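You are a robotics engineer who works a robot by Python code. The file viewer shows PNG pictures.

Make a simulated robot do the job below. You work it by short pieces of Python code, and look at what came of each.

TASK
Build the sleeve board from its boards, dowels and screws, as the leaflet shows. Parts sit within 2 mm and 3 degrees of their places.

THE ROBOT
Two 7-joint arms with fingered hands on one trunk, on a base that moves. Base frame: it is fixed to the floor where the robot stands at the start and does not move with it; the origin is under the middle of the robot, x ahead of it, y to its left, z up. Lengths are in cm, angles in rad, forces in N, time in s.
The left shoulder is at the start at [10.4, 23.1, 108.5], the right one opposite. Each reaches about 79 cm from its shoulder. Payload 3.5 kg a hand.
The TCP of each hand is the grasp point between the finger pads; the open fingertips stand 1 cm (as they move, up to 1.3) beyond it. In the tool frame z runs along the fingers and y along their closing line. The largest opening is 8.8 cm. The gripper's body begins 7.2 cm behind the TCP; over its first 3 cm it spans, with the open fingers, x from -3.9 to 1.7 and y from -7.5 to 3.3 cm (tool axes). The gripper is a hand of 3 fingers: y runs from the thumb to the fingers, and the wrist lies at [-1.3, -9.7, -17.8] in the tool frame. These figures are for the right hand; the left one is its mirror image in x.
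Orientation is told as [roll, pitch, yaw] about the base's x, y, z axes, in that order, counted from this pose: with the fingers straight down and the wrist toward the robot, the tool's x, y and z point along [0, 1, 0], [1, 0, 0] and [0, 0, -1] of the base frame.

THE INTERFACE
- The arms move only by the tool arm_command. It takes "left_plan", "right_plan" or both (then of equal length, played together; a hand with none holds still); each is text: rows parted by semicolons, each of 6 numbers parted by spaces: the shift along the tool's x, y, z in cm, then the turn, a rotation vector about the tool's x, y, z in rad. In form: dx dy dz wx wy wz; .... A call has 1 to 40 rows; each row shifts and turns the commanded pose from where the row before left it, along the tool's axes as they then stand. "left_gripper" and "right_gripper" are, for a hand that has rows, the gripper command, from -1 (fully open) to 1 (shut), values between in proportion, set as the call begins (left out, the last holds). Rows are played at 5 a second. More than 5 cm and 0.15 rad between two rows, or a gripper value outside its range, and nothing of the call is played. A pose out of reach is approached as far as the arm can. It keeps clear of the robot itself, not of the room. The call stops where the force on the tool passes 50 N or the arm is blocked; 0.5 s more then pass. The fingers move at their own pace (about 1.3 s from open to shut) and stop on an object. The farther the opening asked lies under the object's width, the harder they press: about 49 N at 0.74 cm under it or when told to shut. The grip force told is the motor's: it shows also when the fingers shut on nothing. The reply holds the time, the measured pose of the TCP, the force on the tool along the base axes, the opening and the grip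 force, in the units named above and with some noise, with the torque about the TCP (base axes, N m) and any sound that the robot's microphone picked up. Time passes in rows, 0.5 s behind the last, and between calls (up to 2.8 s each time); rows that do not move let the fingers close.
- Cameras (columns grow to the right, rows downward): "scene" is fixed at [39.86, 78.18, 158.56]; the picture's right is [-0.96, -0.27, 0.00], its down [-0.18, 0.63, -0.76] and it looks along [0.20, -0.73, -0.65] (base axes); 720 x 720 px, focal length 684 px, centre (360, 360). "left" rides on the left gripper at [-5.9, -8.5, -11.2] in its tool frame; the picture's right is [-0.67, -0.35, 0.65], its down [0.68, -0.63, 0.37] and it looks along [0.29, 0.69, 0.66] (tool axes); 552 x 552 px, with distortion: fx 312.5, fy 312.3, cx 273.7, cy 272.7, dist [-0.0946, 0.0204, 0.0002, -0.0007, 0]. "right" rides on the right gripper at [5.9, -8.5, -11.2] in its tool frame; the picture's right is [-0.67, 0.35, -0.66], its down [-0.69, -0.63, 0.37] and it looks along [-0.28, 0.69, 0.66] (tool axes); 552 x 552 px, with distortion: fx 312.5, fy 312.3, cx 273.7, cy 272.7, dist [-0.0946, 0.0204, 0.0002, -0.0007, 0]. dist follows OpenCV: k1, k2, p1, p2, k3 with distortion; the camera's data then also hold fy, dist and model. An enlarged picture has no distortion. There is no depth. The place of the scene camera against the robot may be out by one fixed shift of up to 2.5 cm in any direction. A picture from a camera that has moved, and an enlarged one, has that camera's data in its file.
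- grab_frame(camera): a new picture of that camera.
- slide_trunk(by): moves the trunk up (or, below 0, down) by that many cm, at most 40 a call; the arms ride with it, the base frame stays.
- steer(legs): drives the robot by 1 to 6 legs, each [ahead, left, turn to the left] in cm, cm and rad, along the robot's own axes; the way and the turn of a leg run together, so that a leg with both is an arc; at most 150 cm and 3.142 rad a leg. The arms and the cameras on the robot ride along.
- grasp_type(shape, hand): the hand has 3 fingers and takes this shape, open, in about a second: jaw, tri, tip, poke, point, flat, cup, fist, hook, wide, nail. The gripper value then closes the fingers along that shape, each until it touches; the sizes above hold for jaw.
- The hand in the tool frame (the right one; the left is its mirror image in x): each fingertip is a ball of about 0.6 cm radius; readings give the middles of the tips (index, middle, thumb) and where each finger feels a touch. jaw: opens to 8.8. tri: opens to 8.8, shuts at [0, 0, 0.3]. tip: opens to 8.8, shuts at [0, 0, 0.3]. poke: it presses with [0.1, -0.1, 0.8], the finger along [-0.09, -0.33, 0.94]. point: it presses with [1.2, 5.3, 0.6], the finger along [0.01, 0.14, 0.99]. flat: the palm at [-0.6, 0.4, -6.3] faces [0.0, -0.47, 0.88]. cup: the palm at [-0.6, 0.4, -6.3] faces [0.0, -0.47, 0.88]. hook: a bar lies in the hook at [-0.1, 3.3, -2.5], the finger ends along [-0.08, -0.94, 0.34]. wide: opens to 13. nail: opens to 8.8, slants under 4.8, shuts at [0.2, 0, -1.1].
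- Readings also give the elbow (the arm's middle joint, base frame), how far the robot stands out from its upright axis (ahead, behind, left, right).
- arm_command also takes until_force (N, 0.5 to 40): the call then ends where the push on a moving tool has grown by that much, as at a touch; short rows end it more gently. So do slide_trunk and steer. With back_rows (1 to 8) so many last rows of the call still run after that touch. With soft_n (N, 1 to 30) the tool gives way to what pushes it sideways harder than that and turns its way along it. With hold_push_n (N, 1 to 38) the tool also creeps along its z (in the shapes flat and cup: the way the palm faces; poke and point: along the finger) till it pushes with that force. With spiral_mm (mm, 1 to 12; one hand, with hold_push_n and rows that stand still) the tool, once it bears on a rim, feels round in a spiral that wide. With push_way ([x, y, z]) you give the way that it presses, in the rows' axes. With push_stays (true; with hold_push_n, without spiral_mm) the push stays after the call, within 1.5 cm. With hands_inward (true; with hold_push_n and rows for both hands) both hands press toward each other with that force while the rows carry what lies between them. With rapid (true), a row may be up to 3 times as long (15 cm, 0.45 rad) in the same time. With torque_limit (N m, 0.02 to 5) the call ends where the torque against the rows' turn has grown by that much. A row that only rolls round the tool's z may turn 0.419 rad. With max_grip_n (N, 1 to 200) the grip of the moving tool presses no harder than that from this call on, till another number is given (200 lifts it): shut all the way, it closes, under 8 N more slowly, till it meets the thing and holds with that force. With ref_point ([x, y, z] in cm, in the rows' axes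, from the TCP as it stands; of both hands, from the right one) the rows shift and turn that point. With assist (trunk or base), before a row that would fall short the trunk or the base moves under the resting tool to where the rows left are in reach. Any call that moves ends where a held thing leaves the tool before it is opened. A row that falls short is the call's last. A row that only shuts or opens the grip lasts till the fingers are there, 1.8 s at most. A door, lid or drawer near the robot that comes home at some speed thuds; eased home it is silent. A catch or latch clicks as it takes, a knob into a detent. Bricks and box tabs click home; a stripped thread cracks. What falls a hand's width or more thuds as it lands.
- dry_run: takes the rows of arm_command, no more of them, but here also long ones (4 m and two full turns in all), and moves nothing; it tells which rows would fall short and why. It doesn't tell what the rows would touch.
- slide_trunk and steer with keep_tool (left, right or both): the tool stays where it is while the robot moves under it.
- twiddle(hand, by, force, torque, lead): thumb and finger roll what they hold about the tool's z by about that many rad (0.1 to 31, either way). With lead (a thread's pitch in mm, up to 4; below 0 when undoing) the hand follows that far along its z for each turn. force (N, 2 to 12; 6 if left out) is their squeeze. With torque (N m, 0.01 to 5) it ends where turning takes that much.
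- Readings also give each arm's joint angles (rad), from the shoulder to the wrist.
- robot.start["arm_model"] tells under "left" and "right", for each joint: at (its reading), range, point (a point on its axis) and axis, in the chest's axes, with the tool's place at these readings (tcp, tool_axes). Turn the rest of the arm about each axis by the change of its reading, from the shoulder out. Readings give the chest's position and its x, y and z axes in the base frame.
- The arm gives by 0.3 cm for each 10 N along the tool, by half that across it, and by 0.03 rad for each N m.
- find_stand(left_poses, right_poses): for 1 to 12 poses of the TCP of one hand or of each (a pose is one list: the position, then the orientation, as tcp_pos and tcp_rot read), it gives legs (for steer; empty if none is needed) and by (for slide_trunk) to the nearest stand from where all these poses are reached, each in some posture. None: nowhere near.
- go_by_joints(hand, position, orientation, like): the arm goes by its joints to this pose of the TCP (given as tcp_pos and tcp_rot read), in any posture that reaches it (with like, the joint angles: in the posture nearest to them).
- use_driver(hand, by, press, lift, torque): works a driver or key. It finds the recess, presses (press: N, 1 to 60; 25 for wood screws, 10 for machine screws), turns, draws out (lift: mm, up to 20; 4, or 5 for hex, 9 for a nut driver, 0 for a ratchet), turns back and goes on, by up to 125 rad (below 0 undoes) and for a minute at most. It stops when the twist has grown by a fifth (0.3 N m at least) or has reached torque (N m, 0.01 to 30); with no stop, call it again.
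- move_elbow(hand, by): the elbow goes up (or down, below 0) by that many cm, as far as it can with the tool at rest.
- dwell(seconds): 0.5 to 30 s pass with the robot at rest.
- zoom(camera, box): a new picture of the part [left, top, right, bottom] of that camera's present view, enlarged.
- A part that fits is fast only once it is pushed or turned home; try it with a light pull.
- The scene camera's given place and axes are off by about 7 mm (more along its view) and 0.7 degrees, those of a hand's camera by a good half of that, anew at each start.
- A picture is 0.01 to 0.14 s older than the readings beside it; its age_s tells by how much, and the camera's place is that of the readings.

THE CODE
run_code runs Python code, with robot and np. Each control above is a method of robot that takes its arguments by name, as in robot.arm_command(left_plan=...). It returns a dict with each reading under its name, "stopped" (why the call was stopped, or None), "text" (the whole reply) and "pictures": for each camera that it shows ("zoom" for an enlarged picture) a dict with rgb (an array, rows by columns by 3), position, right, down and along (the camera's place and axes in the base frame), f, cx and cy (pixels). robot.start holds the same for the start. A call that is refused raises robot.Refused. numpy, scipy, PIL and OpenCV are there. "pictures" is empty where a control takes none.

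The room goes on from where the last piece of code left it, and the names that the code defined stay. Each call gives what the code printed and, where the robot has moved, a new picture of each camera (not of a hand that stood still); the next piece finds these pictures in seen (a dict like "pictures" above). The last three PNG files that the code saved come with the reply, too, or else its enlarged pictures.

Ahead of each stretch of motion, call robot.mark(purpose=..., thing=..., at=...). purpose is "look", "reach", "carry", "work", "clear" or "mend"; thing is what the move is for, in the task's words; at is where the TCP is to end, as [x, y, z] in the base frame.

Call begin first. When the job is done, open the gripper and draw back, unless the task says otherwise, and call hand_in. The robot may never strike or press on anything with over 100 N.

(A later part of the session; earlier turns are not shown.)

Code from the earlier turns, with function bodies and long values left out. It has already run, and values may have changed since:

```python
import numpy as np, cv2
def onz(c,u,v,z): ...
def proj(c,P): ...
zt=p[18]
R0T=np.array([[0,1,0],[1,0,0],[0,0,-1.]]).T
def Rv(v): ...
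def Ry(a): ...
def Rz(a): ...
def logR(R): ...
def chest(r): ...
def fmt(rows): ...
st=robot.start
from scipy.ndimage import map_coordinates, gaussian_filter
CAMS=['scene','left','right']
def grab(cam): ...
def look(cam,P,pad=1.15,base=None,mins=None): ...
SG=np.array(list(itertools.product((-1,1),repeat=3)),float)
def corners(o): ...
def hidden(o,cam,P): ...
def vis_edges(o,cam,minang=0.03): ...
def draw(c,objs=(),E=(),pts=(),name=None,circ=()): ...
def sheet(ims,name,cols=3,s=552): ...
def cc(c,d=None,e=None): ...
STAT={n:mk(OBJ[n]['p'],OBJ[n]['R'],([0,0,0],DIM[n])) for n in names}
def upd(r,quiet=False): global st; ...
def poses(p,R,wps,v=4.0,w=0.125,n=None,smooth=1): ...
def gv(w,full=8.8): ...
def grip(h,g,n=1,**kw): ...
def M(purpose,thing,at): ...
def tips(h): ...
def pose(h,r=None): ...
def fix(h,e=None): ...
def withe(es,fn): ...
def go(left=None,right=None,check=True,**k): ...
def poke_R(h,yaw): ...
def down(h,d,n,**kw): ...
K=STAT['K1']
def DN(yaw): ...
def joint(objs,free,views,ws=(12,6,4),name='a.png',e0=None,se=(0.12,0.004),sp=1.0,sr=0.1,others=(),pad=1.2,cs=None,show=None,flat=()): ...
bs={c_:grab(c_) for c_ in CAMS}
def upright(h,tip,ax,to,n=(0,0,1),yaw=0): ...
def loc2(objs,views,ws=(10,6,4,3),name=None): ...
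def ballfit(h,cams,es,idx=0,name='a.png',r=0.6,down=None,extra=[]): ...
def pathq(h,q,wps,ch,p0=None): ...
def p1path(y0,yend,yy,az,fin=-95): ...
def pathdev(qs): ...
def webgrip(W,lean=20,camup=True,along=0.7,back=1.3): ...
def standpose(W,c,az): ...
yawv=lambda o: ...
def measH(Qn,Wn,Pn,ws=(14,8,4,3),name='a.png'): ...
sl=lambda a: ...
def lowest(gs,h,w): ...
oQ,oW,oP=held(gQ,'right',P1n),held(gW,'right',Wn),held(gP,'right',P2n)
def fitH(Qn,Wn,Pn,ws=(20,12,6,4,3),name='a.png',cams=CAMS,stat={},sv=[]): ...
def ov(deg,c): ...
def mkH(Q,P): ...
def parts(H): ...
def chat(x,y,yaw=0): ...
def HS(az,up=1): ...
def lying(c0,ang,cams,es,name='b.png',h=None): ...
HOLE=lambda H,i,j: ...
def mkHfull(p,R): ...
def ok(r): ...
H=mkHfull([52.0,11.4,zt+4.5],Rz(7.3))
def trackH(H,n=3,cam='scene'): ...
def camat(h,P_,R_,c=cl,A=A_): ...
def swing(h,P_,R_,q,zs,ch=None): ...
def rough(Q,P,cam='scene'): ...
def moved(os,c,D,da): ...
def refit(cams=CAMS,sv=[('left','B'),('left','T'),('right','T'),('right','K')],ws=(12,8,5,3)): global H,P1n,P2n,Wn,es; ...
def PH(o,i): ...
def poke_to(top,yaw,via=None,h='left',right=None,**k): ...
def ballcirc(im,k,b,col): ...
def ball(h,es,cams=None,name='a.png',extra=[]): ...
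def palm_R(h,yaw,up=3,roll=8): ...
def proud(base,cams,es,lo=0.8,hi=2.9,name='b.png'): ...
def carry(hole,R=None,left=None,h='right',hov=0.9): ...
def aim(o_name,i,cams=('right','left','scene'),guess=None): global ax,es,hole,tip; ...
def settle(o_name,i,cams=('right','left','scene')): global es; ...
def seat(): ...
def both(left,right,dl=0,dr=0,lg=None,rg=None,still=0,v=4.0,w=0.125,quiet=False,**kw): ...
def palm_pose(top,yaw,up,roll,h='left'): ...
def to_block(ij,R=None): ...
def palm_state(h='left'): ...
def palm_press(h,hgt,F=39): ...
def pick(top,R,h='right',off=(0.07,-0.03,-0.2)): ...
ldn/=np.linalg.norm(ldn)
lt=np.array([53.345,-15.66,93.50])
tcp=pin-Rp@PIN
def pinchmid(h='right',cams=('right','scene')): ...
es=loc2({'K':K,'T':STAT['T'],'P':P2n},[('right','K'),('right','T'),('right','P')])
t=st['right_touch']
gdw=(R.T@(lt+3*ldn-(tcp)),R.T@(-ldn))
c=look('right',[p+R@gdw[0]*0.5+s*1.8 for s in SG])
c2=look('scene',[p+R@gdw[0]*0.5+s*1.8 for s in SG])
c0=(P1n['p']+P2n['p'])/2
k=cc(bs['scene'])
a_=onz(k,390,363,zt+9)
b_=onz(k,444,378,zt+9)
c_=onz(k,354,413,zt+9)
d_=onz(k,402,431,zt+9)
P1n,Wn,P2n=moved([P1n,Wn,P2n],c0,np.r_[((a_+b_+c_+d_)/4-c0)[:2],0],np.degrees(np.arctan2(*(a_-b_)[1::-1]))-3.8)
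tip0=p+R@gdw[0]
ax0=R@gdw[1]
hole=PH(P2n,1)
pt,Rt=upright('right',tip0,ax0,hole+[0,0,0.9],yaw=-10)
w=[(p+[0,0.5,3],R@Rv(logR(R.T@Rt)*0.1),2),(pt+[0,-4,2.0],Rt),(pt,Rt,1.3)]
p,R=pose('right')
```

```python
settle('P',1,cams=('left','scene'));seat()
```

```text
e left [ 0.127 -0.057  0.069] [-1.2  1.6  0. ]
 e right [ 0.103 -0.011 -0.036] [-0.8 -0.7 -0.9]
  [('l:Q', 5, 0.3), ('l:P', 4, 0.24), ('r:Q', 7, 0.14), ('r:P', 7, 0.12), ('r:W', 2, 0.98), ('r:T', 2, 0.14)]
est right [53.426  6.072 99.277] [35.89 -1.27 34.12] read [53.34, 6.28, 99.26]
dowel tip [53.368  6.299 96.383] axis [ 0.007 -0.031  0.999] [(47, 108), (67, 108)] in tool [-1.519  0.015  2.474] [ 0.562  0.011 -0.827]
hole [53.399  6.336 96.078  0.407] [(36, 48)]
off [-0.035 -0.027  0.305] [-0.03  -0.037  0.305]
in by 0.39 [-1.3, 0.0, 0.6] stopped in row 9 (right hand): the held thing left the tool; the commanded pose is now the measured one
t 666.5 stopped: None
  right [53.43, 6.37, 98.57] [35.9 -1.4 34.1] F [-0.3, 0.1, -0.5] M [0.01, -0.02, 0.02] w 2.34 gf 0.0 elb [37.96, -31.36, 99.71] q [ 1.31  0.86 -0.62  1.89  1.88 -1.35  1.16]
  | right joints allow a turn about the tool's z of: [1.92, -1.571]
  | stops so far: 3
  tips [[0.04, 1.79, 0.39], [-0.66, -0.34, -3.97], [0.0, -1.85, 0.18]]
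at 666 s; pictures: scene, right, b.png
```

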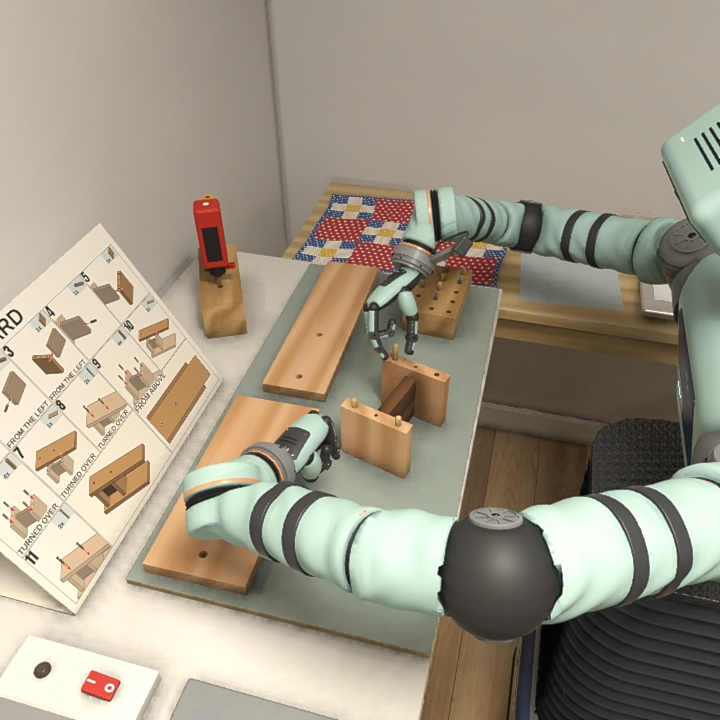

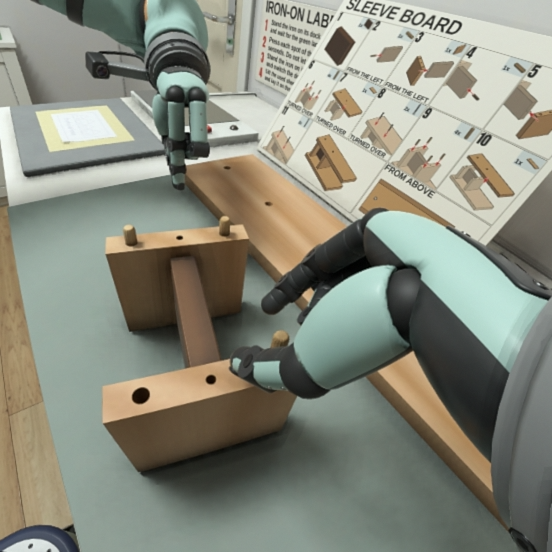

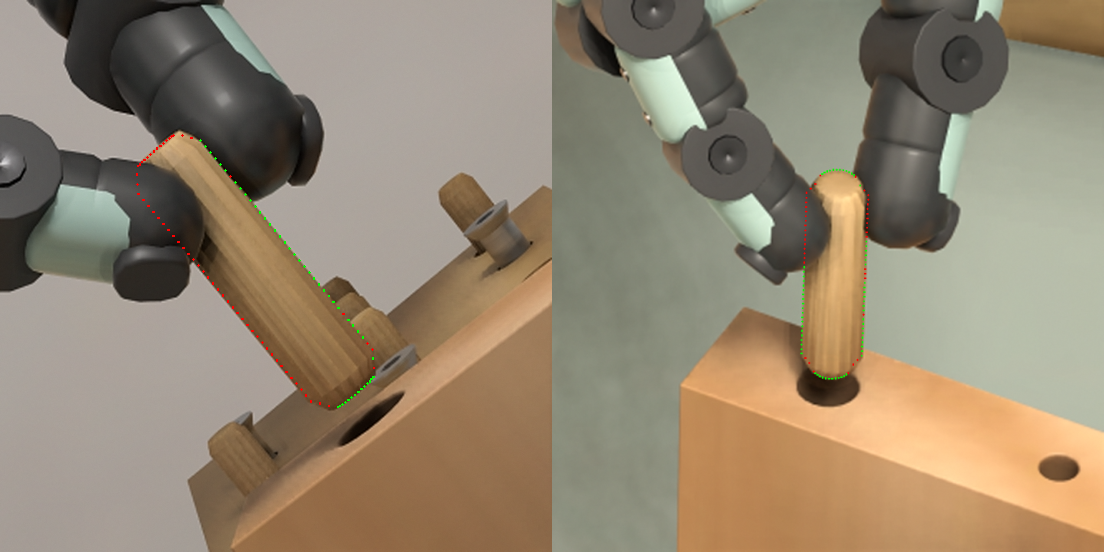

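```python
def upr(o_):
    """post set upright on the mat"""
    o_=dict(o_);u=o_['R'][:,0].copy();u[2]=0;u/=np.linalg.norm(u);v=np.array([0,0,np.sign(o_['R'][2,1])]);o_['R']=np.stack([u,v,np.cross(u,v)],1);o_['p']=np.r_[o_['p'][:2],zt+4.5];return o_
def refit(cams=CAMS,sv=[('left','B'),('left','T'),('right','T'),('right','K')],ws=(14,8,5,3),name='a.png',search=True):
    global P1n,Wn,P2n,es,H
    Q0,W0,P0=moved([P1n,Wn,P2n],*rough(P1n,P2n)) if search else (P1n,Wn,P2n);Q0,P0=upr(Q0),upr(P0);W0=dict(W0);W0['p']=np.r_[W0['p'][:2],zt+4.5]
    pts=np.concatenate([corners(Q0),corners(P0)]);stat={'B':STAT['B'],'T':STAT['T'],'K':K}
    cs={c_:look(c_,pts,1.12,base=bs['scene'] if c_=='scene' else None) for c_ in cams};sv=[s for s in sv if s[0] in cams]
    vs=[(c_,n_) for c_ in cams for n_ in 'QWP'];cl=[cs[c_] for c_,n_ in vs]+[look(c_,corners(stat[n_]),1.2) for c_,n_ in sv]
    O,es=joint({'Q':Q0,'W':W0,'P':P0,**stat},['Q','W','P'],vs+sv,cs=cl,ws=ws,se=(0.09,0.002),name=None,flat=('Q','P'))
    if name: sheet(withe(es,lambda:[draw(c_,[O[n_] for n_ in 'QWP']) for c_ in cs.values()]),name)
    P1n,Wn,P2n=O['Q'],O['W'],O['P'];H=mkH(P1n,P2n)
    print('H',H['p'],'yaw %.2f'%np.degrees(logR(H['R']))[2],'spacing %.3f'%np.linalg.norm(P1n['p']-P2n['p']),'Q,P along web',(Wn['R'].T@(P1n['p']-Wn['p']))[1].round(2),(Wn['R'].T@(P2n['p']-Wn['p']))[1].round(2),'web twist %.2f'%np.degrees(np.arcsin(Wn['R'][:,0]@H['R'][:,0])))
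refit();proud(PH(P2n,1),['left','scene'],es)
```

```text
rough shift [ 0.5 -0.9  0. ] turn -2.0
Q [53.638 17.153 91.675] d [-0.064 -0.072 -0.   ] drot [ 0.   -0.    0.19] sd [0.006 0.01  1.   ] [5.73 5.73 0.12]
W [52.192 11.863 91.59 ] d [ 0.025 -0.112 -0.086] drot [-1.78  0.29 -0.48] sd [0.014 0.02  0.022] [0.28 0.18 0.21]
P [50.562  6.288 91.675] d [0.049 0.014 0.   ] drot [0.  0.  0.4] sd [0.008 0.011 1.   ] [5.73 5.73 0.11]
 e left [ 0.104 -0.071 -0.035] [ 0.2  1.5 -1. ]
 e right [ 0.078 -0.042 -0.004] [-0.4  1.1  1.5]
  [('s:Q', 9, 0.54), ('s:W', 5, 0.14), ('s:P', 8, 0.62), ('l:Q', 4, 0.3), ('l:W', 4, 0.12), ('l:P', 3, 0.34), ('r:Q', 7, 0.06), ('r:W', 3, 0.52), ('r:P', 7, 0.17), ('l:B', 4, 0.21), ('l:T', 2, 0.13), ('r:T', 2, 0.08), ('r:K', 0, None)]
H [52.1   11.721 91.675] yaw -15.81 spacing 11.293 Q,P along web -5.48 5.81 web twist -0.10
proud 2.73 [-0.006  0.013] [(71, 74), (71, 74)]
at 666 s; pictures: a.png, b.png
```

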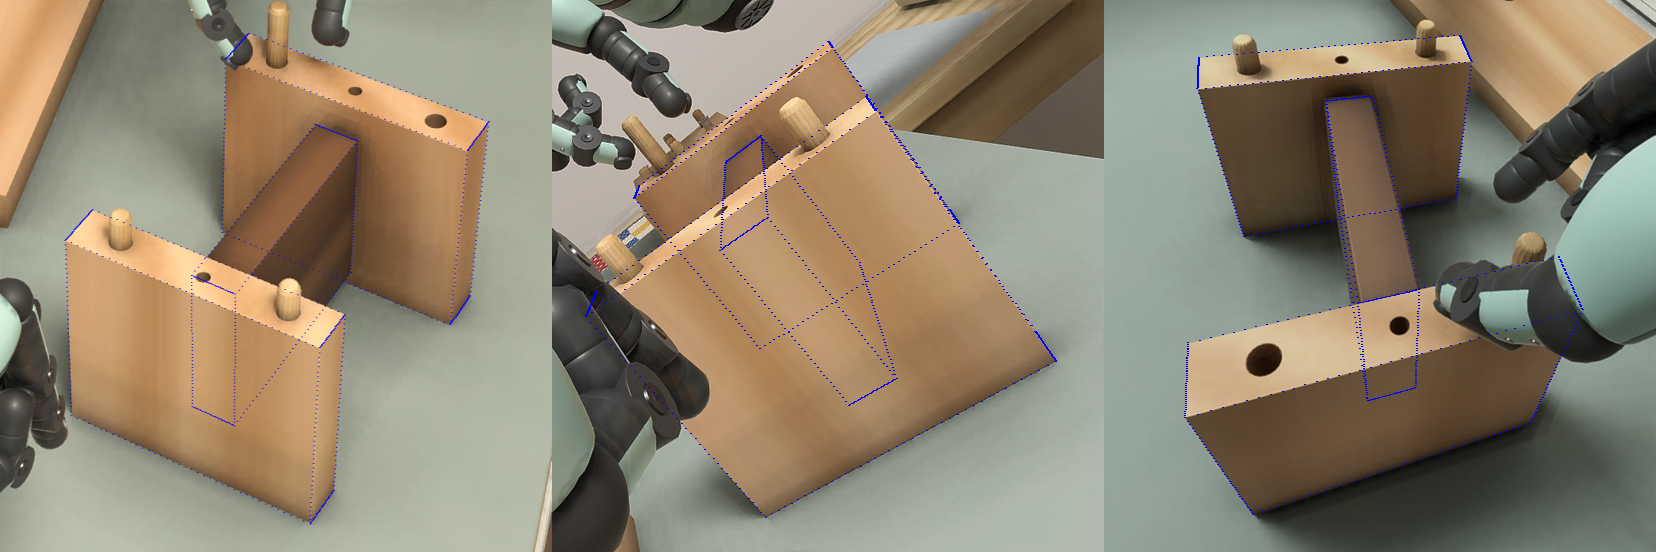

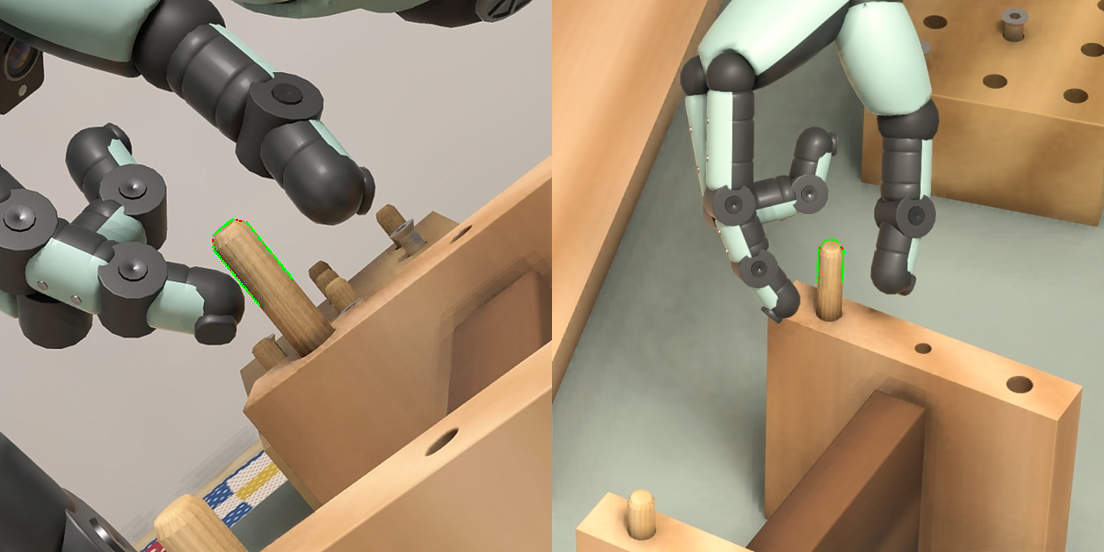

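```python
hy=np.degrees(logR(H['R']))[2];Rsq=Rz(90+hy)@Ry(-32)@R0T
def lball(h='left'):
    """fingertip in the tool frame from the reading, length along the finger fixed"""
    t=np.array(st[h+'_fingertips'][0]);d=np.array([0.09 if h=='left' else -0.09,-0.33,0.94]);d/=np.linalg.norm(d);return t+d*(0.26-t@d)
def poke_wp(top,yaw,h='left',gap=0.45):
    R=poke_R(h,yaw);return np.array(top[:3])+[0,0,0.6+gap]-R@lball(h),R
dt=PH(P2n,1)+[0,0,2.73];pt,R_=poke_wp(dt,-105)
pl,Rl=pose('left');p,R=pose('right')
wl=[(pl+[0,0,4.5],Rl,3),(pt+[0.8,3.5,1.5],R_),(pt,R_,1.3)];wr=[(p-R[:,2]*2.5+[0,0,1],R,2),([49.5,-6,101],Rsq)]
Q,err,mg,elb,sing=pathq('right',np.array(st['right_joint angles']),wr,chest(st));print(err,mg,elb,Q[-1])
M('reach','dowel',pt);both(wl,wr,dl=2,still=1)
def poke_check(dt,cams=('left','right')):
    global es
    es=loc2({'Q':P1n,'P':P2n,'W':Wn},[(c_,n_) for c_ in ('left','right') for n_ in 'QPW']);p,R=fix('left',es['left'])
    b=ballfit('left',cams,es,extra=[dt[:3]-[0,0,1]],name='a.png');print('reading',st['left_fingertips'][0],'off',b-dt[:3],'by reading',p+R@lball()-dt[:3]);return b-dt[:3]
off=poke_check(dt)
```

```text
0.00019536742300980852 0.43022297207517424 93.30716240207371 [ 0.811  0.974 -0.041  2.083  2.19  -1.339 -0.002]
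rows 13
t 670.4 stopped: None
  left [53.93, 5.14, 100.12] [  -5.6  -19.3 -103.8] F [0.1, 0.8, 0.0] M [0.0, 0.02, -0.04] w 0.01 gf 0.1 elb [39.72, 38.21, 120.94] q [ 2.22  0.82 -1.94  1.4  -0.26  1.16  1.37]
  right [49.44, -6.01, 100.83] [  0.4 -32.3  74. ] F [0.2, 0.3, -0.1] M [-0.02, -0.01, -0.01] w 2.36 gf 0.1 elb [28.69, -38.17, 92.67] q [ 0.81  0.96 -0.02  2.1   2.18 -1.35  0.03]
  | left joints allow a turn about the tool's z of: [1.222, -1.396]
  | right joints allow a turn about the tool's z of: [2.094, -1.047]
  | stops so far: 3
 e left [-0.006 -0.063 -0.037] [0.7 0.7 0.5]
 e right [ 0.179  0.07  -0.119] [-1.7  0.7 -1. ]
  [('l:Q', 0, None), ('l:P', 7, 0.21), ('l:W', 5, 0.54), ('r:Q', 4, 0.14), ('r:P', 5, 0.14), ('r:W', 4, 1.53)]
est left [ 53.952   5.172 100.24 ] [  -5.71  -19.22 -103.87] read [53.93, 5.14, 100.12]
ball [53.793  5.234 99.952] model [53.776  5.306 99.975] [(16, 40), (15, 40)] in tool [-0.141 -0.115  0.28 ]
reading [-0.18, -0.17, 0.24] off [ 0.055 -0.157  1.047] by reading [ 0.038 -0.084  1.075]
at 670 s; pictures: scene, right, left, a.png
```

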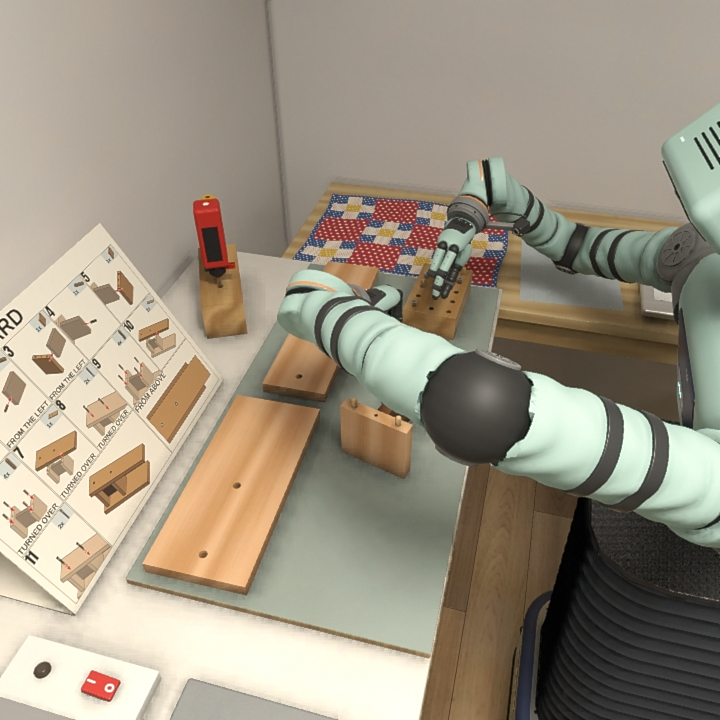

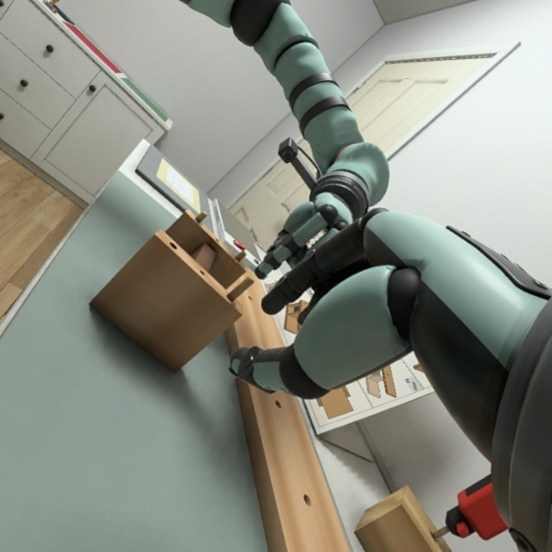

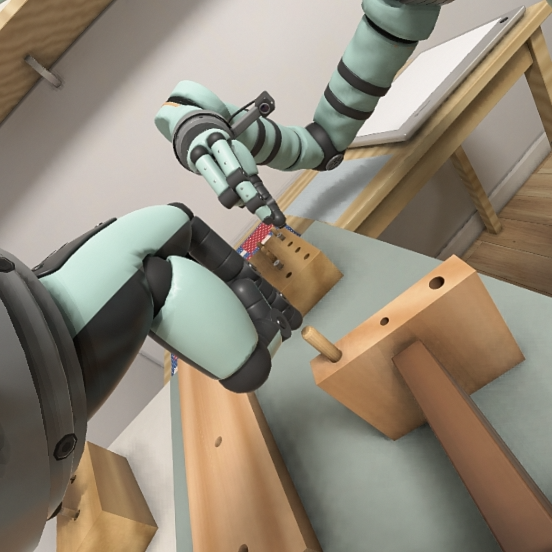

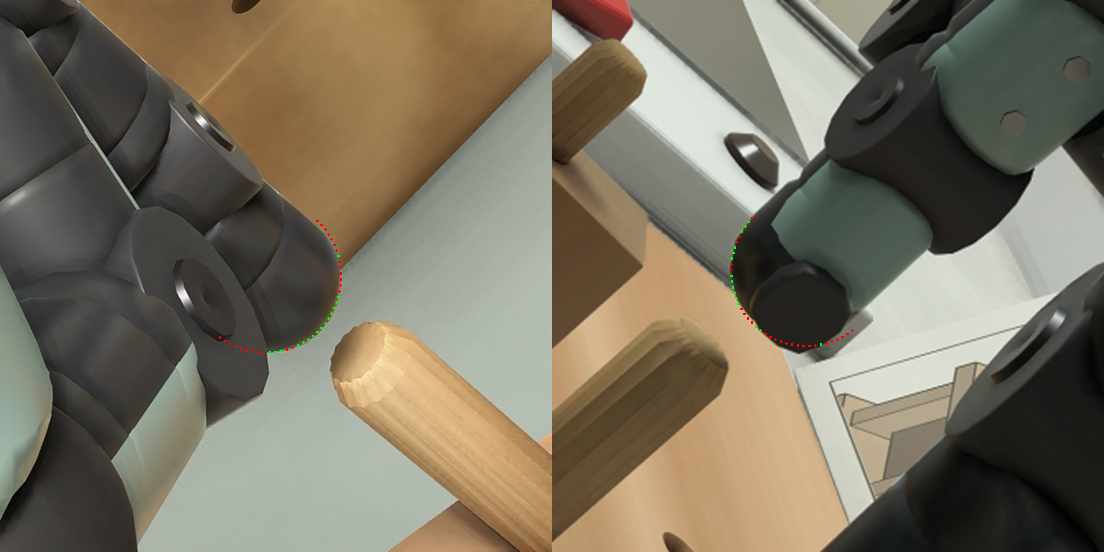

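```python
def poke(off,travel,h='left',back=0.35,F=38,lead=0.06):
    p,R=pose(h);yb=-R[:,1].copy();yb[2]=0;yb/=np.linalg.norm(yb);gap=off[2]-0.6
    D=[np.r_[-off[0],-off[1],-gap*0.4]+yb*lead,np.array([0,0,-gap*0.6])]+[yb*back/3+[0,0,-0.2]]*3+[np.array([0,0,-0.25])]*int(np.ceil((travel+1.5-0.6)/0.25))
    M('work','dowel',p-[0,0,gap+travel]);r=ok(upd(robot.arm_command(**{h+'_plan':fmt([np.r_[R.T@d,0,0,0] for d in D])},until_force=F),True))
    b=tips(h)[0];print('F',st[h+'_contact_force'],'tip',st[h+'_fingertips'][0],'ball',b,'bottom over post %.2f'%(b[2]-0.6-zt-9),(r['stopped'] or '')[:40]);return r
poke(off,1.63);print(dt)
c=look('right',[dt-[0,0,1.3]+s*1.5 for s in SG]);c2=look('left',[dt-[0,0,1.3]+s*1.5 for s in SG]);sheet([c['rgb'],c2['rgb']],'a.png')
```

```text
F [0.6, 1.6, 11.4] tip [-0.16, 0.05, 0.18] ball [53.714  5.804 96.762] bottom over post -0.01 
[53.738  5.391 98.905]
at 674 s; pictures: scene, left, a.png
```

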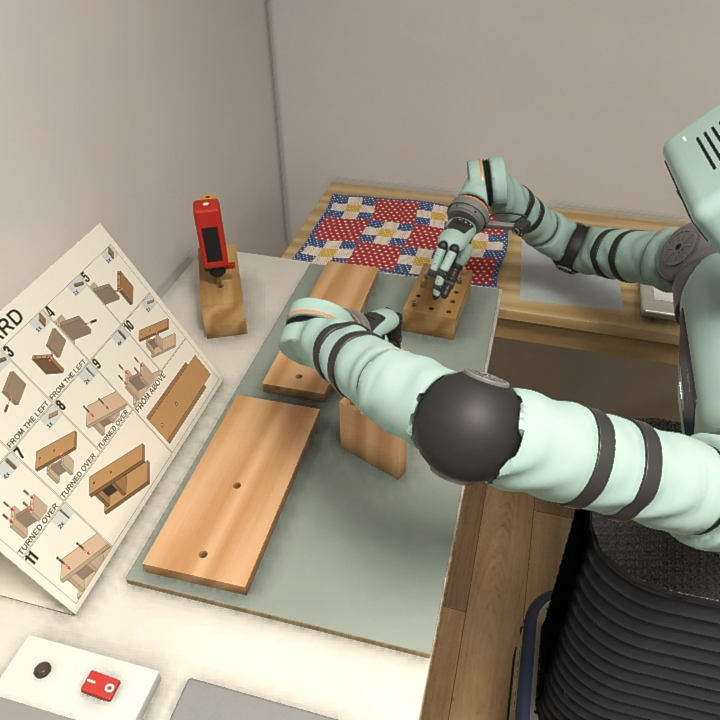

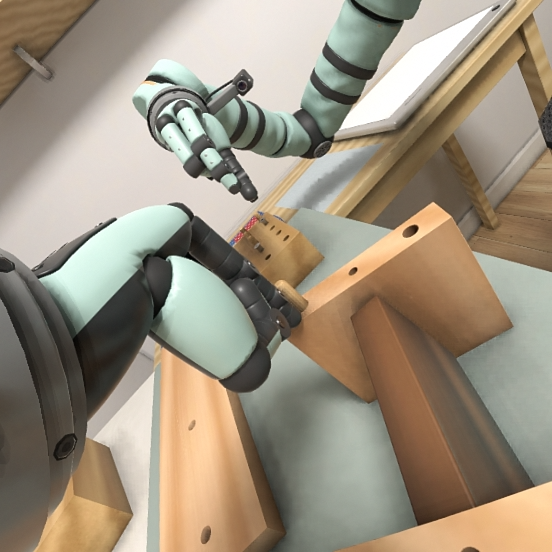

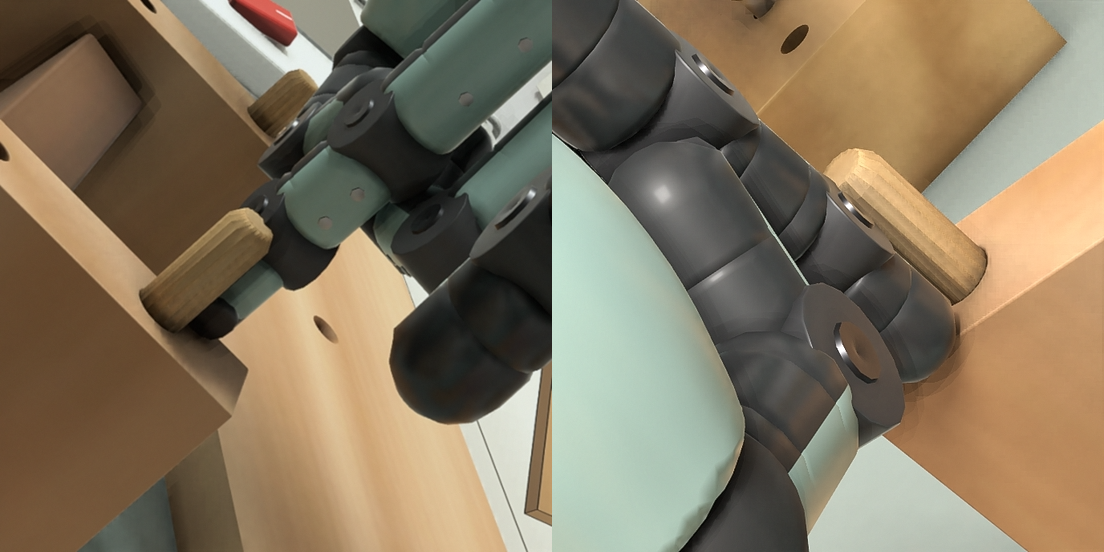

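```python
p,R=pose('left');RLd=DN(-105);pt=np.array([54.2,5.5,103.0])
M('mend','dowel',pt)
ok(go(left=[(p+[0.1,0.4,3.5],R,1.5),(pt,RLd,2)]))
r=upd(robot.grasp_type(shape='tri',hand='left'),True);print(st['left_fingertips'])
grip('left',gv(2.2),n=1,max_grip_n=30)
def rough2(Q,P,cam,e=None):
    Hh=mkH(Q,P);L=np.linalg.norm(Q['p']-P['p'])/2;c=grab(cam);k=cc(c,None,e);best=[]
    a0=np.degrees(logR(Hh['R']))[2];Gm=np.sqrt(np.linalg.norm(np.stack(np.gradient(gaussian_filter(c['rgb'].astype(np.float32),(1.5,1.5,0)),axis=(0,1))),axis=(0,3)))
    X=[]
    for n_,o_,oth in (('Q',Q,P),('P',P,Q)):
        for A,B in vis_edges(o_,k['position']):
            Y=o_['p']+(A+np.linspace(.05,.95,max(3,int(np.linalg.norm(B-A)*1.5)))[:,None]*(B-A))@o_['R'].T;X.append(Y[~hidden(oth,k['position'],Y)&((Y-k['position'])@k['along']>2)])
    X=np.concatenate(X);U=proj(k,X);X=X[(U.min(1)>5)&(U.max(1)<Gm.shape[0]-5)]-Hh['p']
    for da in np.arange(-14,14.1,1):
        Y=X@Rz(da).T;D=np.array([(dx,dy,0) for dx in np.arange(-1.6,1.61,.1) for dy in np.arange(-1.6,1.61,.1)]);U=proj(k,(Y[None]+D[:,None]+Hh['p']).reshape(-1,3))
        s=map_coordinates(Gm,[U[:,1],U[:,0]],order=1).reshape(len(D),-1).mean(1);i=s.argmax();best.append((s[i],da,D[i]))
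    s,da,D=max(best,key=lambda b:b[0]);print('rough',cam,D,da);return Hh['p'],D,da
P1n,Wn,P2n=moved([P1n,Wn,P2n],*rough2(P1n,P2n,'right'))
refit(search=False);dt=proud(PH(P2n,1),['left','right'],es)
```

```text
rows 8
t 676.0 stopped: None
  left [54.2, 5.37, 102.51] [   0.3    0.  -105.3] F [0.1, -0.1, 0.9] M [0.02, -0.02, -0.01] w 0.01 gf 0.0 elb [36.6, 33.32, 126.59] q [ 2.48  0.72 -2.09  1.38 -0.42  1.18  1.52]
  | left joints allow a turn about the tool's z of: [1.047, -1.047]
  | stops so far: 3
[[-0.55, 4.57, 0.38], [0.67, 4.71, 0.35], [-0.02, -4.74, 0.14]]
t 679.0 stopped: None
  left [54.19, 5.35, 102.52] [   0.2    0.  -105.3] F [-0.2, -0.2, -0.3] M [-0.01, -0.02, 0.0] w 2.05 gf 0.2 elb [36.6, 33.32, 126.59] q [ 2.48  0.72 -2.09  1.38 -0.42  1.19  1.52]
  | left joints allow a turn about the tool's z of: [1.047, -1.047]
  | stops so far: 3
  tips [[-0.73, 1.46, 0.31], [0.63, 1.51, 0.3], [-0.07, -1.49, 0.23]]
rough right [-0.3 -0.2  0. ] -6.0
Q [54.08  16.966 91.675] d [ 0.182  0.203 -0.   ] drot [-0.    0.   -0.13] sd [0.007 0.009 1.   ] [5.73 5.73 0.1 ]
W [51.975 11.801 91.678] d [0.069 0.148 0.003] drot [4.44 7.27 0.11] sd [0.01  0.014 0.018] [0.2  0.15 0.15]
P [49.765  6.373 91.675] d [ 0.063  0.095 -0.   ] drot [-0.   -0.   -0.48] sd [0.007 0.01  1.   ] [5.73 5.73 0.11]
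 e left [ 0.029 -0.014  0.034] [-1.3 -0.1 -0.8]
 e right [ 0.063  0.    -0.005] [ 0.6 -1.  -0.4]
  [('s:Q', 9, 0.48), ('s:W', 5, 0.27), ('s:P', 9, 0.55), ('l:Q', 5, 0.19), ('l:W', 7, 0.15), ('l:P', 7, 0.17), ('r:Q', 3, 0.11), ('r:W', 2, 0.28), ('r:P', 6, 0.11), ('l:B', 1, 0.08), ('l:T', 6, 0.11), ('r:T', 4, 0.32), ('r:K', 0, None)]
H [51.922 11.669 91.675] yaw -22.16 spacing 11.438 Q,P along web -5.58 5.86 web twist 8.29
proud 2.02 [ 0.005 -0.008] [(41, 74), (65, 74)]
at 679 s; pictures: scene, left, a.png, b.png
```

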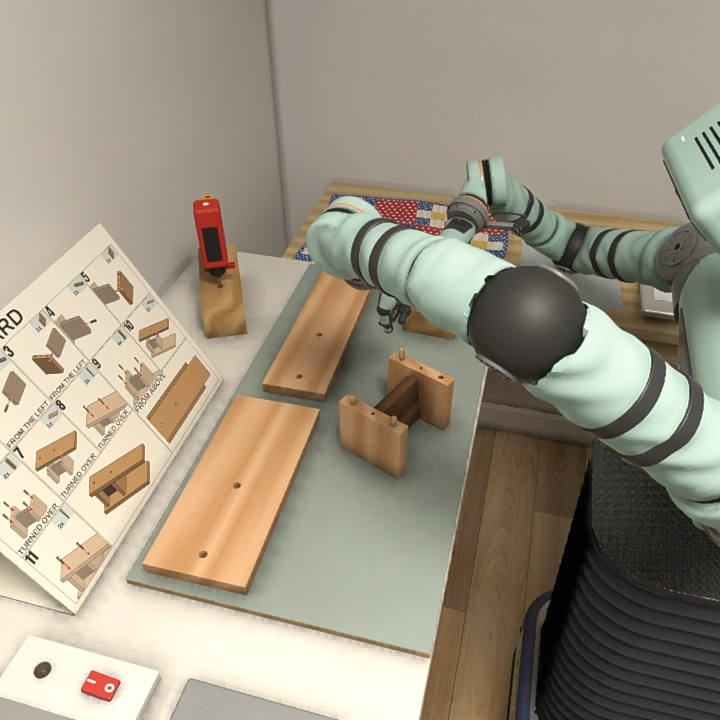

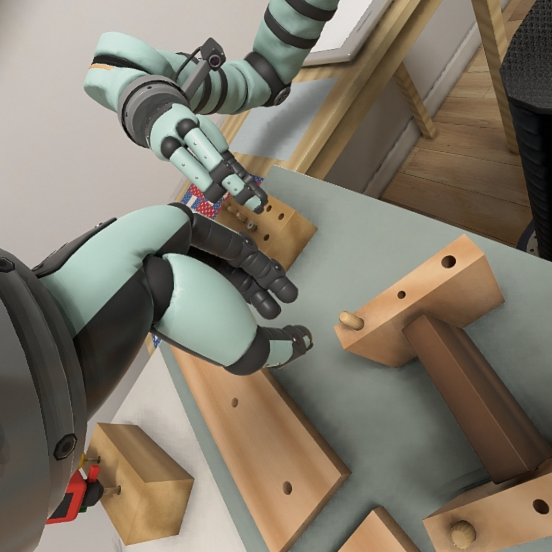

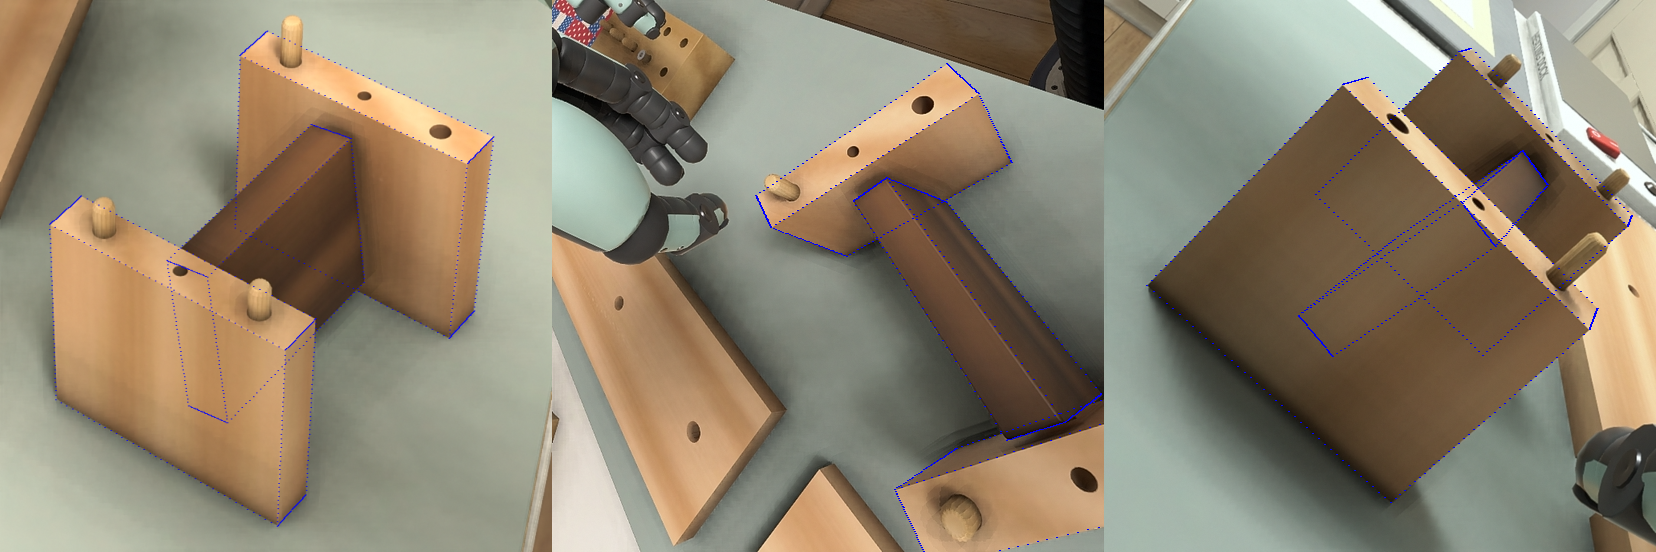

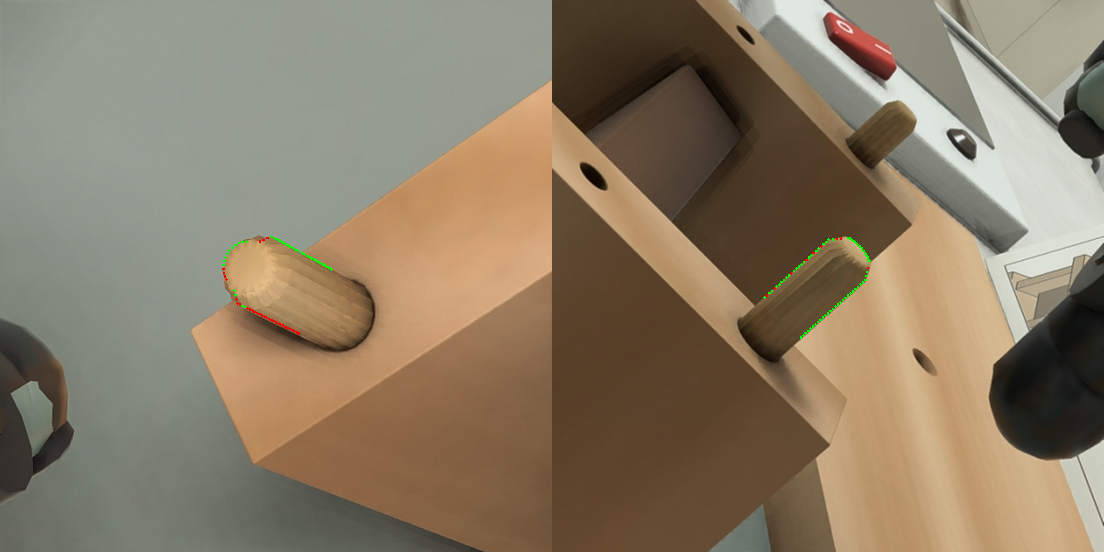

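```python
TRI={'left':np.array([-0.05,0.14,-0.02]),'right':np.array([0.05,0.14,-0.02])}
def tri_push(top,prd,h='left',R=None,g=20,F=38,via=None):
    p,R0=pose(h);R=R0 if R is None else R;tcp=np.array(top[:3])-R@TRI[h];M('reach','dowel',tcp)
    r=ok(go(**{h:(via or [])+[(tcp+[0,0,1.2],R,2),(tcp,R,0.6)]},check=False,quiet=True))
    print('at',st[h+'_tcp_pos'],st[h+'_contact_force'])
    grip(h,1.0,n=1,max_grip_n=g);t=st[h+'_touch']
    if not(t[2] and (t[0] or t[1])): raise RuntimeError('no dowel')
    M('work','dowel',tcp-[0,0,prd-1.1]);d=prd-1.1+1.6;r=ok(down(h,d,int(np.ceil(d/0.3)),until_force=F));print('tips over post',tips(h)[:,2]-zt-9)
    M('clear','dowel',tcp+[0,0,2]);grip(h,gv(2.2),n=1,max_grip_n=30)
fix('left',es['left'])
tri_push(dt,2.02)
```

```text
est left [ 54.219   5.343 102.672] [   0.23    0.12 -105.24] read [54.19, 5.35, 102.52]
at [52.91, 5.3, 98.0] [-0.3, 0.1, 0.2]
t 682.3 stopped: None
  left [52.89, 5.32, 98.02] [   0.2    0.  -105.3] F [-0.3, 0.2, -0.7] M [-0.02, -0.02, 0.01] w 0.0 gf 10.7 elb [37.47, 34.46, 125.62] q [ 2.43  0.73 -2.1   1.51 -0.4   1.02  1.56]
  | left joints allow a turn about the tool's z of: [1.571, -1.047]
  | stops so far: 3
  tips [[-0.66, 0.28, 0.17], [0.83, -0.09, 0.05], [-0.04, 0.2, 0.02]]
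Traceback (most recent call last):
  File "code236", line 11, in <module>
    tri_push(dt,2.02)
    ~~~~~~~~^^^^^^^^^
  File "code236", line 7, in tri_push
    if not(t[2] and (t[0] or t[1])): raise RuntimeError('no dowel')
                                     ^^^^^^^^^^^^^^^^^^^^^^^^^^^^^^
RuntimeError: no dowel
at 683 s; pictures: scene, left
```

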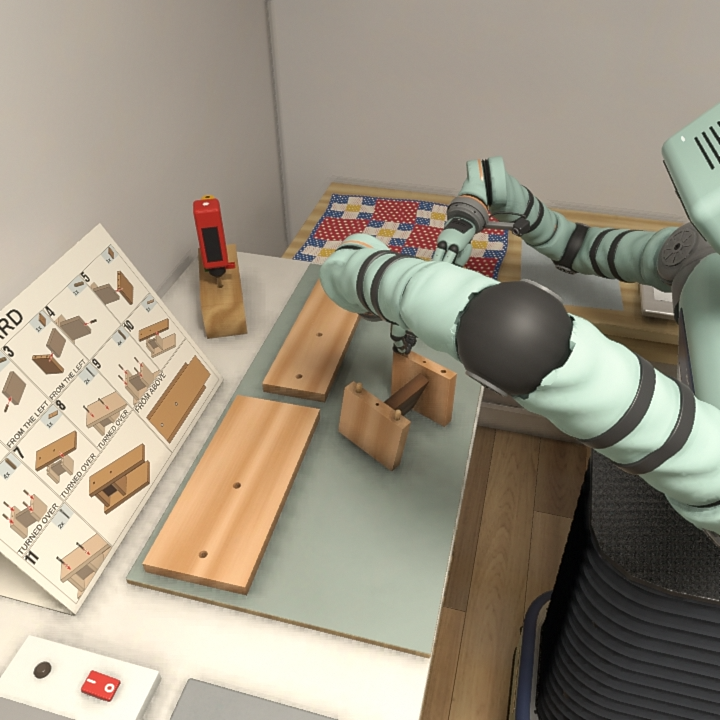

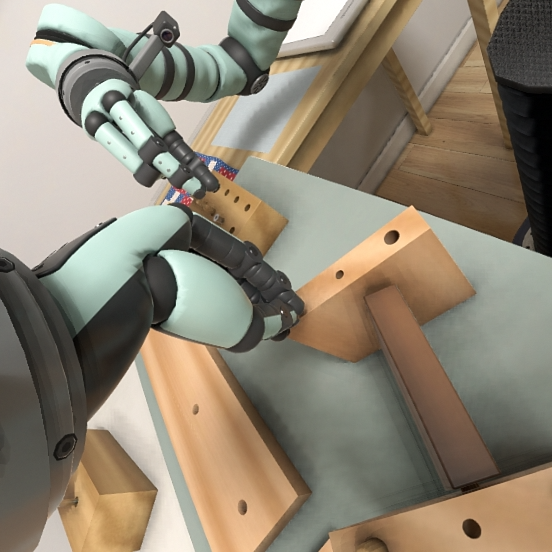

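```python
p,R=pose('left');M('mend','H of web and posts',p+[0,0,3])
ok(go(left=[(p+[0,0,3.5],R,1.5)],lg=gv(2.2),max_grip_n=30,check=False,still=1))
pts=np.concatenate([corners(P1n),corners(P2n)]);cs=[look(c,pts,1.2) for c in CAMS];sheet([c['rgb'] for c in cs],'a.png')
```

```text
rows 6
t 684.3 stopped: None
  left [52.72, 5.12, 101.53] [   0.2    0.  -105.3] F [-0.3, -1.0, 0.2] M [-0.02, 0.03, 0.02] w 2.11 gf 0.0 elb [36.65, 34.41, 127.13] q [ 2.48  0.74 -2.09  1.47 -0.42  1.11  1.56]
  | left joints allow a turn about the tool's z of: [1.396, -1.047]
  | stops so far: 3
at 684 s; pictures: scene, left, a.png
```

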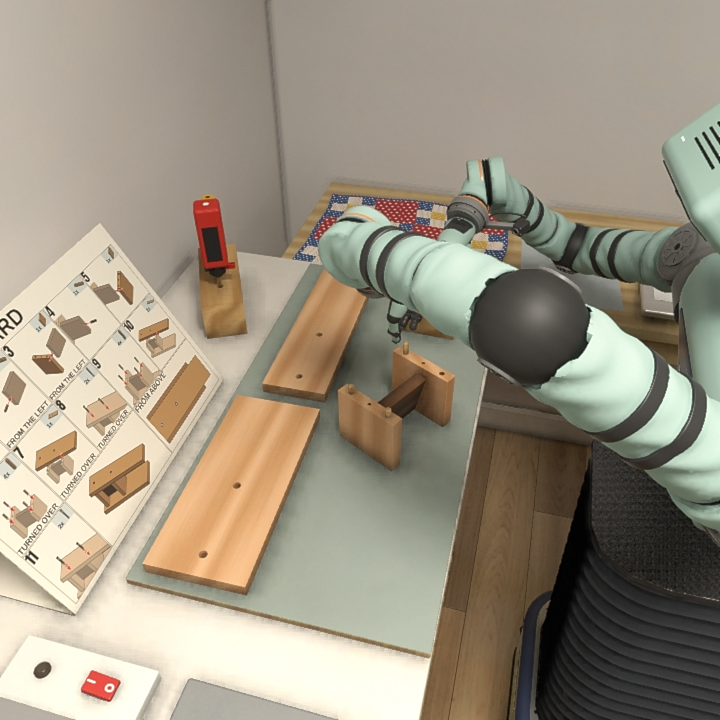

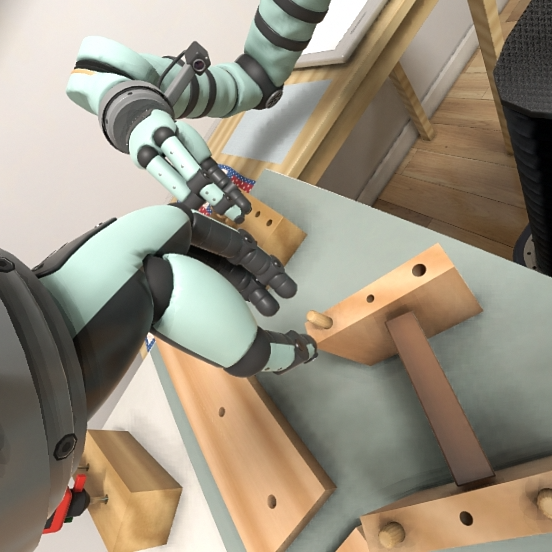

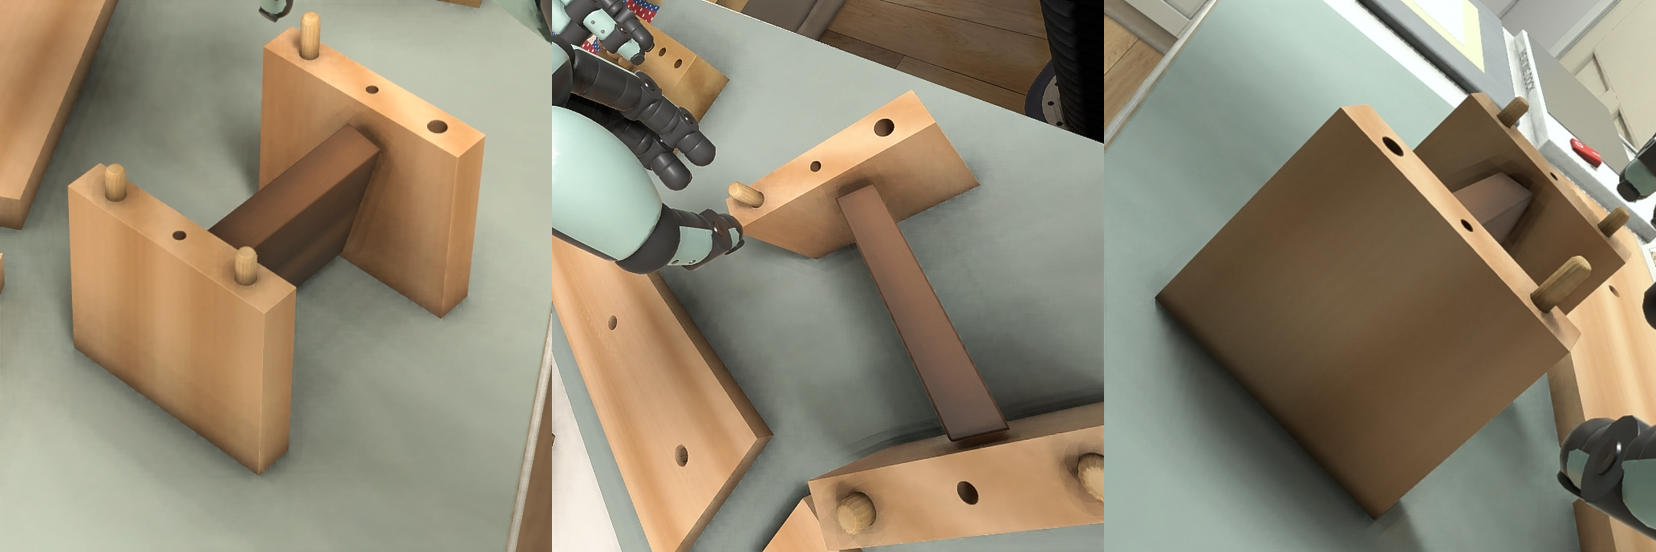

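```python
c=cs[0];k=cc(c);f_=720/552
hs=[onz(k,u*f_,v*f_,zt+9) for u,v in ((372,90),(437,127),(179,235))];print(hs)
Pc=hs[0].copy();Qc=hs[2].copy();ay=Qc-Pc;L=np.linalg.norm(ay);ay/=L;ex=np.cross(ay,[0,0,1]);print(L,np.degrees(np.arctan2(ex[1],ex[0])))
def mkparts(Qc,Pc,tw):
    ay=np.r_[(Qc-Pc)[:2],0];ay/=np.linalg.norm(ay);ez=np.array([0,0,1.]);ex=np.cross(ay,ez)
    Q=dict(oQ,p=np.r_[Qc[:2],zt+4.5],R=np.stack([ex,ez,-ay],1));P=dict(oP,p=np.r_[Pc[:2],zt+4.5],R=np.stack([ex,ez,-ay],1))
    W=dict(oW,p=(Q['p']+P['p'])/2,R=Rv(ay*np.radians(tw))@np.stack([ez,-ay,ex],1));return Q,W,P
sheet([draw(c,mkparts(Qc,Pc,t_)) for t_ in (-10,-16,-22)],'a.png')
```

```text
[array([49.623,  5.306, 96.175]), array([46.724,  6.854, 96.175]), array([55.003, 15.331, 96.175])]
11.377409269578441 -28.22278667072487
at 684 s; pictures: a.png
```

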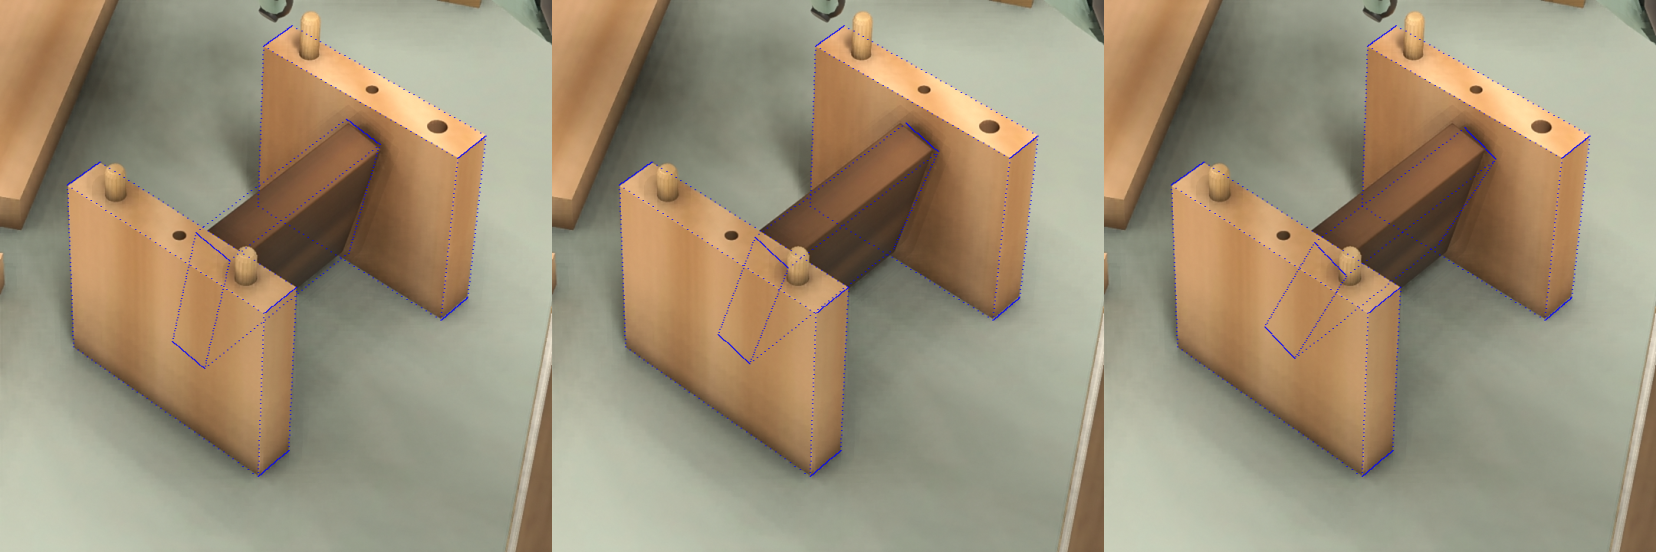

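```python
P1n,Wn,P2n=mkparts(Qc,Pc,-13.5)
refit(search=False)
for o_,i in ((P1n,-1),(P1n,1),(P2n,1)): proud(PH(o_,i),['scene','right'],es,name=None)
```

```text
Q [55.006 15.342 91.675] d [0.003 0.011 0.   ] drot [-0.    0.    0.16] sd [0.007 0.009 1.   ] [5.73 5.73 0.08]
W [52.386 10.401 91.658] d [ 0.073  0.082 -0.018] drot [ 0.53 -0.11  0.58] sd [0.011 0.016 0.017] [0.23 0.19 0.17]
P [49.646  5.249 91.675] d [ 0.023 -0.057  0.   ] drot [ 0.   -0.    0.07] sd [0.007 0.01  1.   ] [5.73 5.73 0.11]
 e left [-0.024 -0.052  0.071] [ 0.3  0.1 -1.6]
 e right [ 0.063  0.011 -0.007] [ 0.9 -0.8 -0.2]
  [('s:Q', 9, 0.47), ('s:W', 5, 0.34), ('s:P', 9, 0.55), ('l:Q', 5, 0.25), ('l:W', 4, 0.71), ('l:P', 6, 0.19), ('r:Q', 4, 0.18), ('r:W', 4, 0.4), ('r:P', 6, 0.07), ('l:B', 1, 0.04), ('l:T', 6, 0.15), ('r:T', 4, 0.28), ('r:K', 0, None)]
H [52.326 10.296 91.675] yaw -27.97 spacing 11.428 Q,P along web -5.59 5.83 web twist -13.34
proud 1.36 [-0.005 -0.038] [(57, 74), (70, 74)]
proud 1.37 [ 0.005 -0.039] [(56, 74), (73, 74)]
proud 2.02 [-0.007 -0.01 ] [(56, 74), (45, 74)]
at 684 s; pictures: a.png
```

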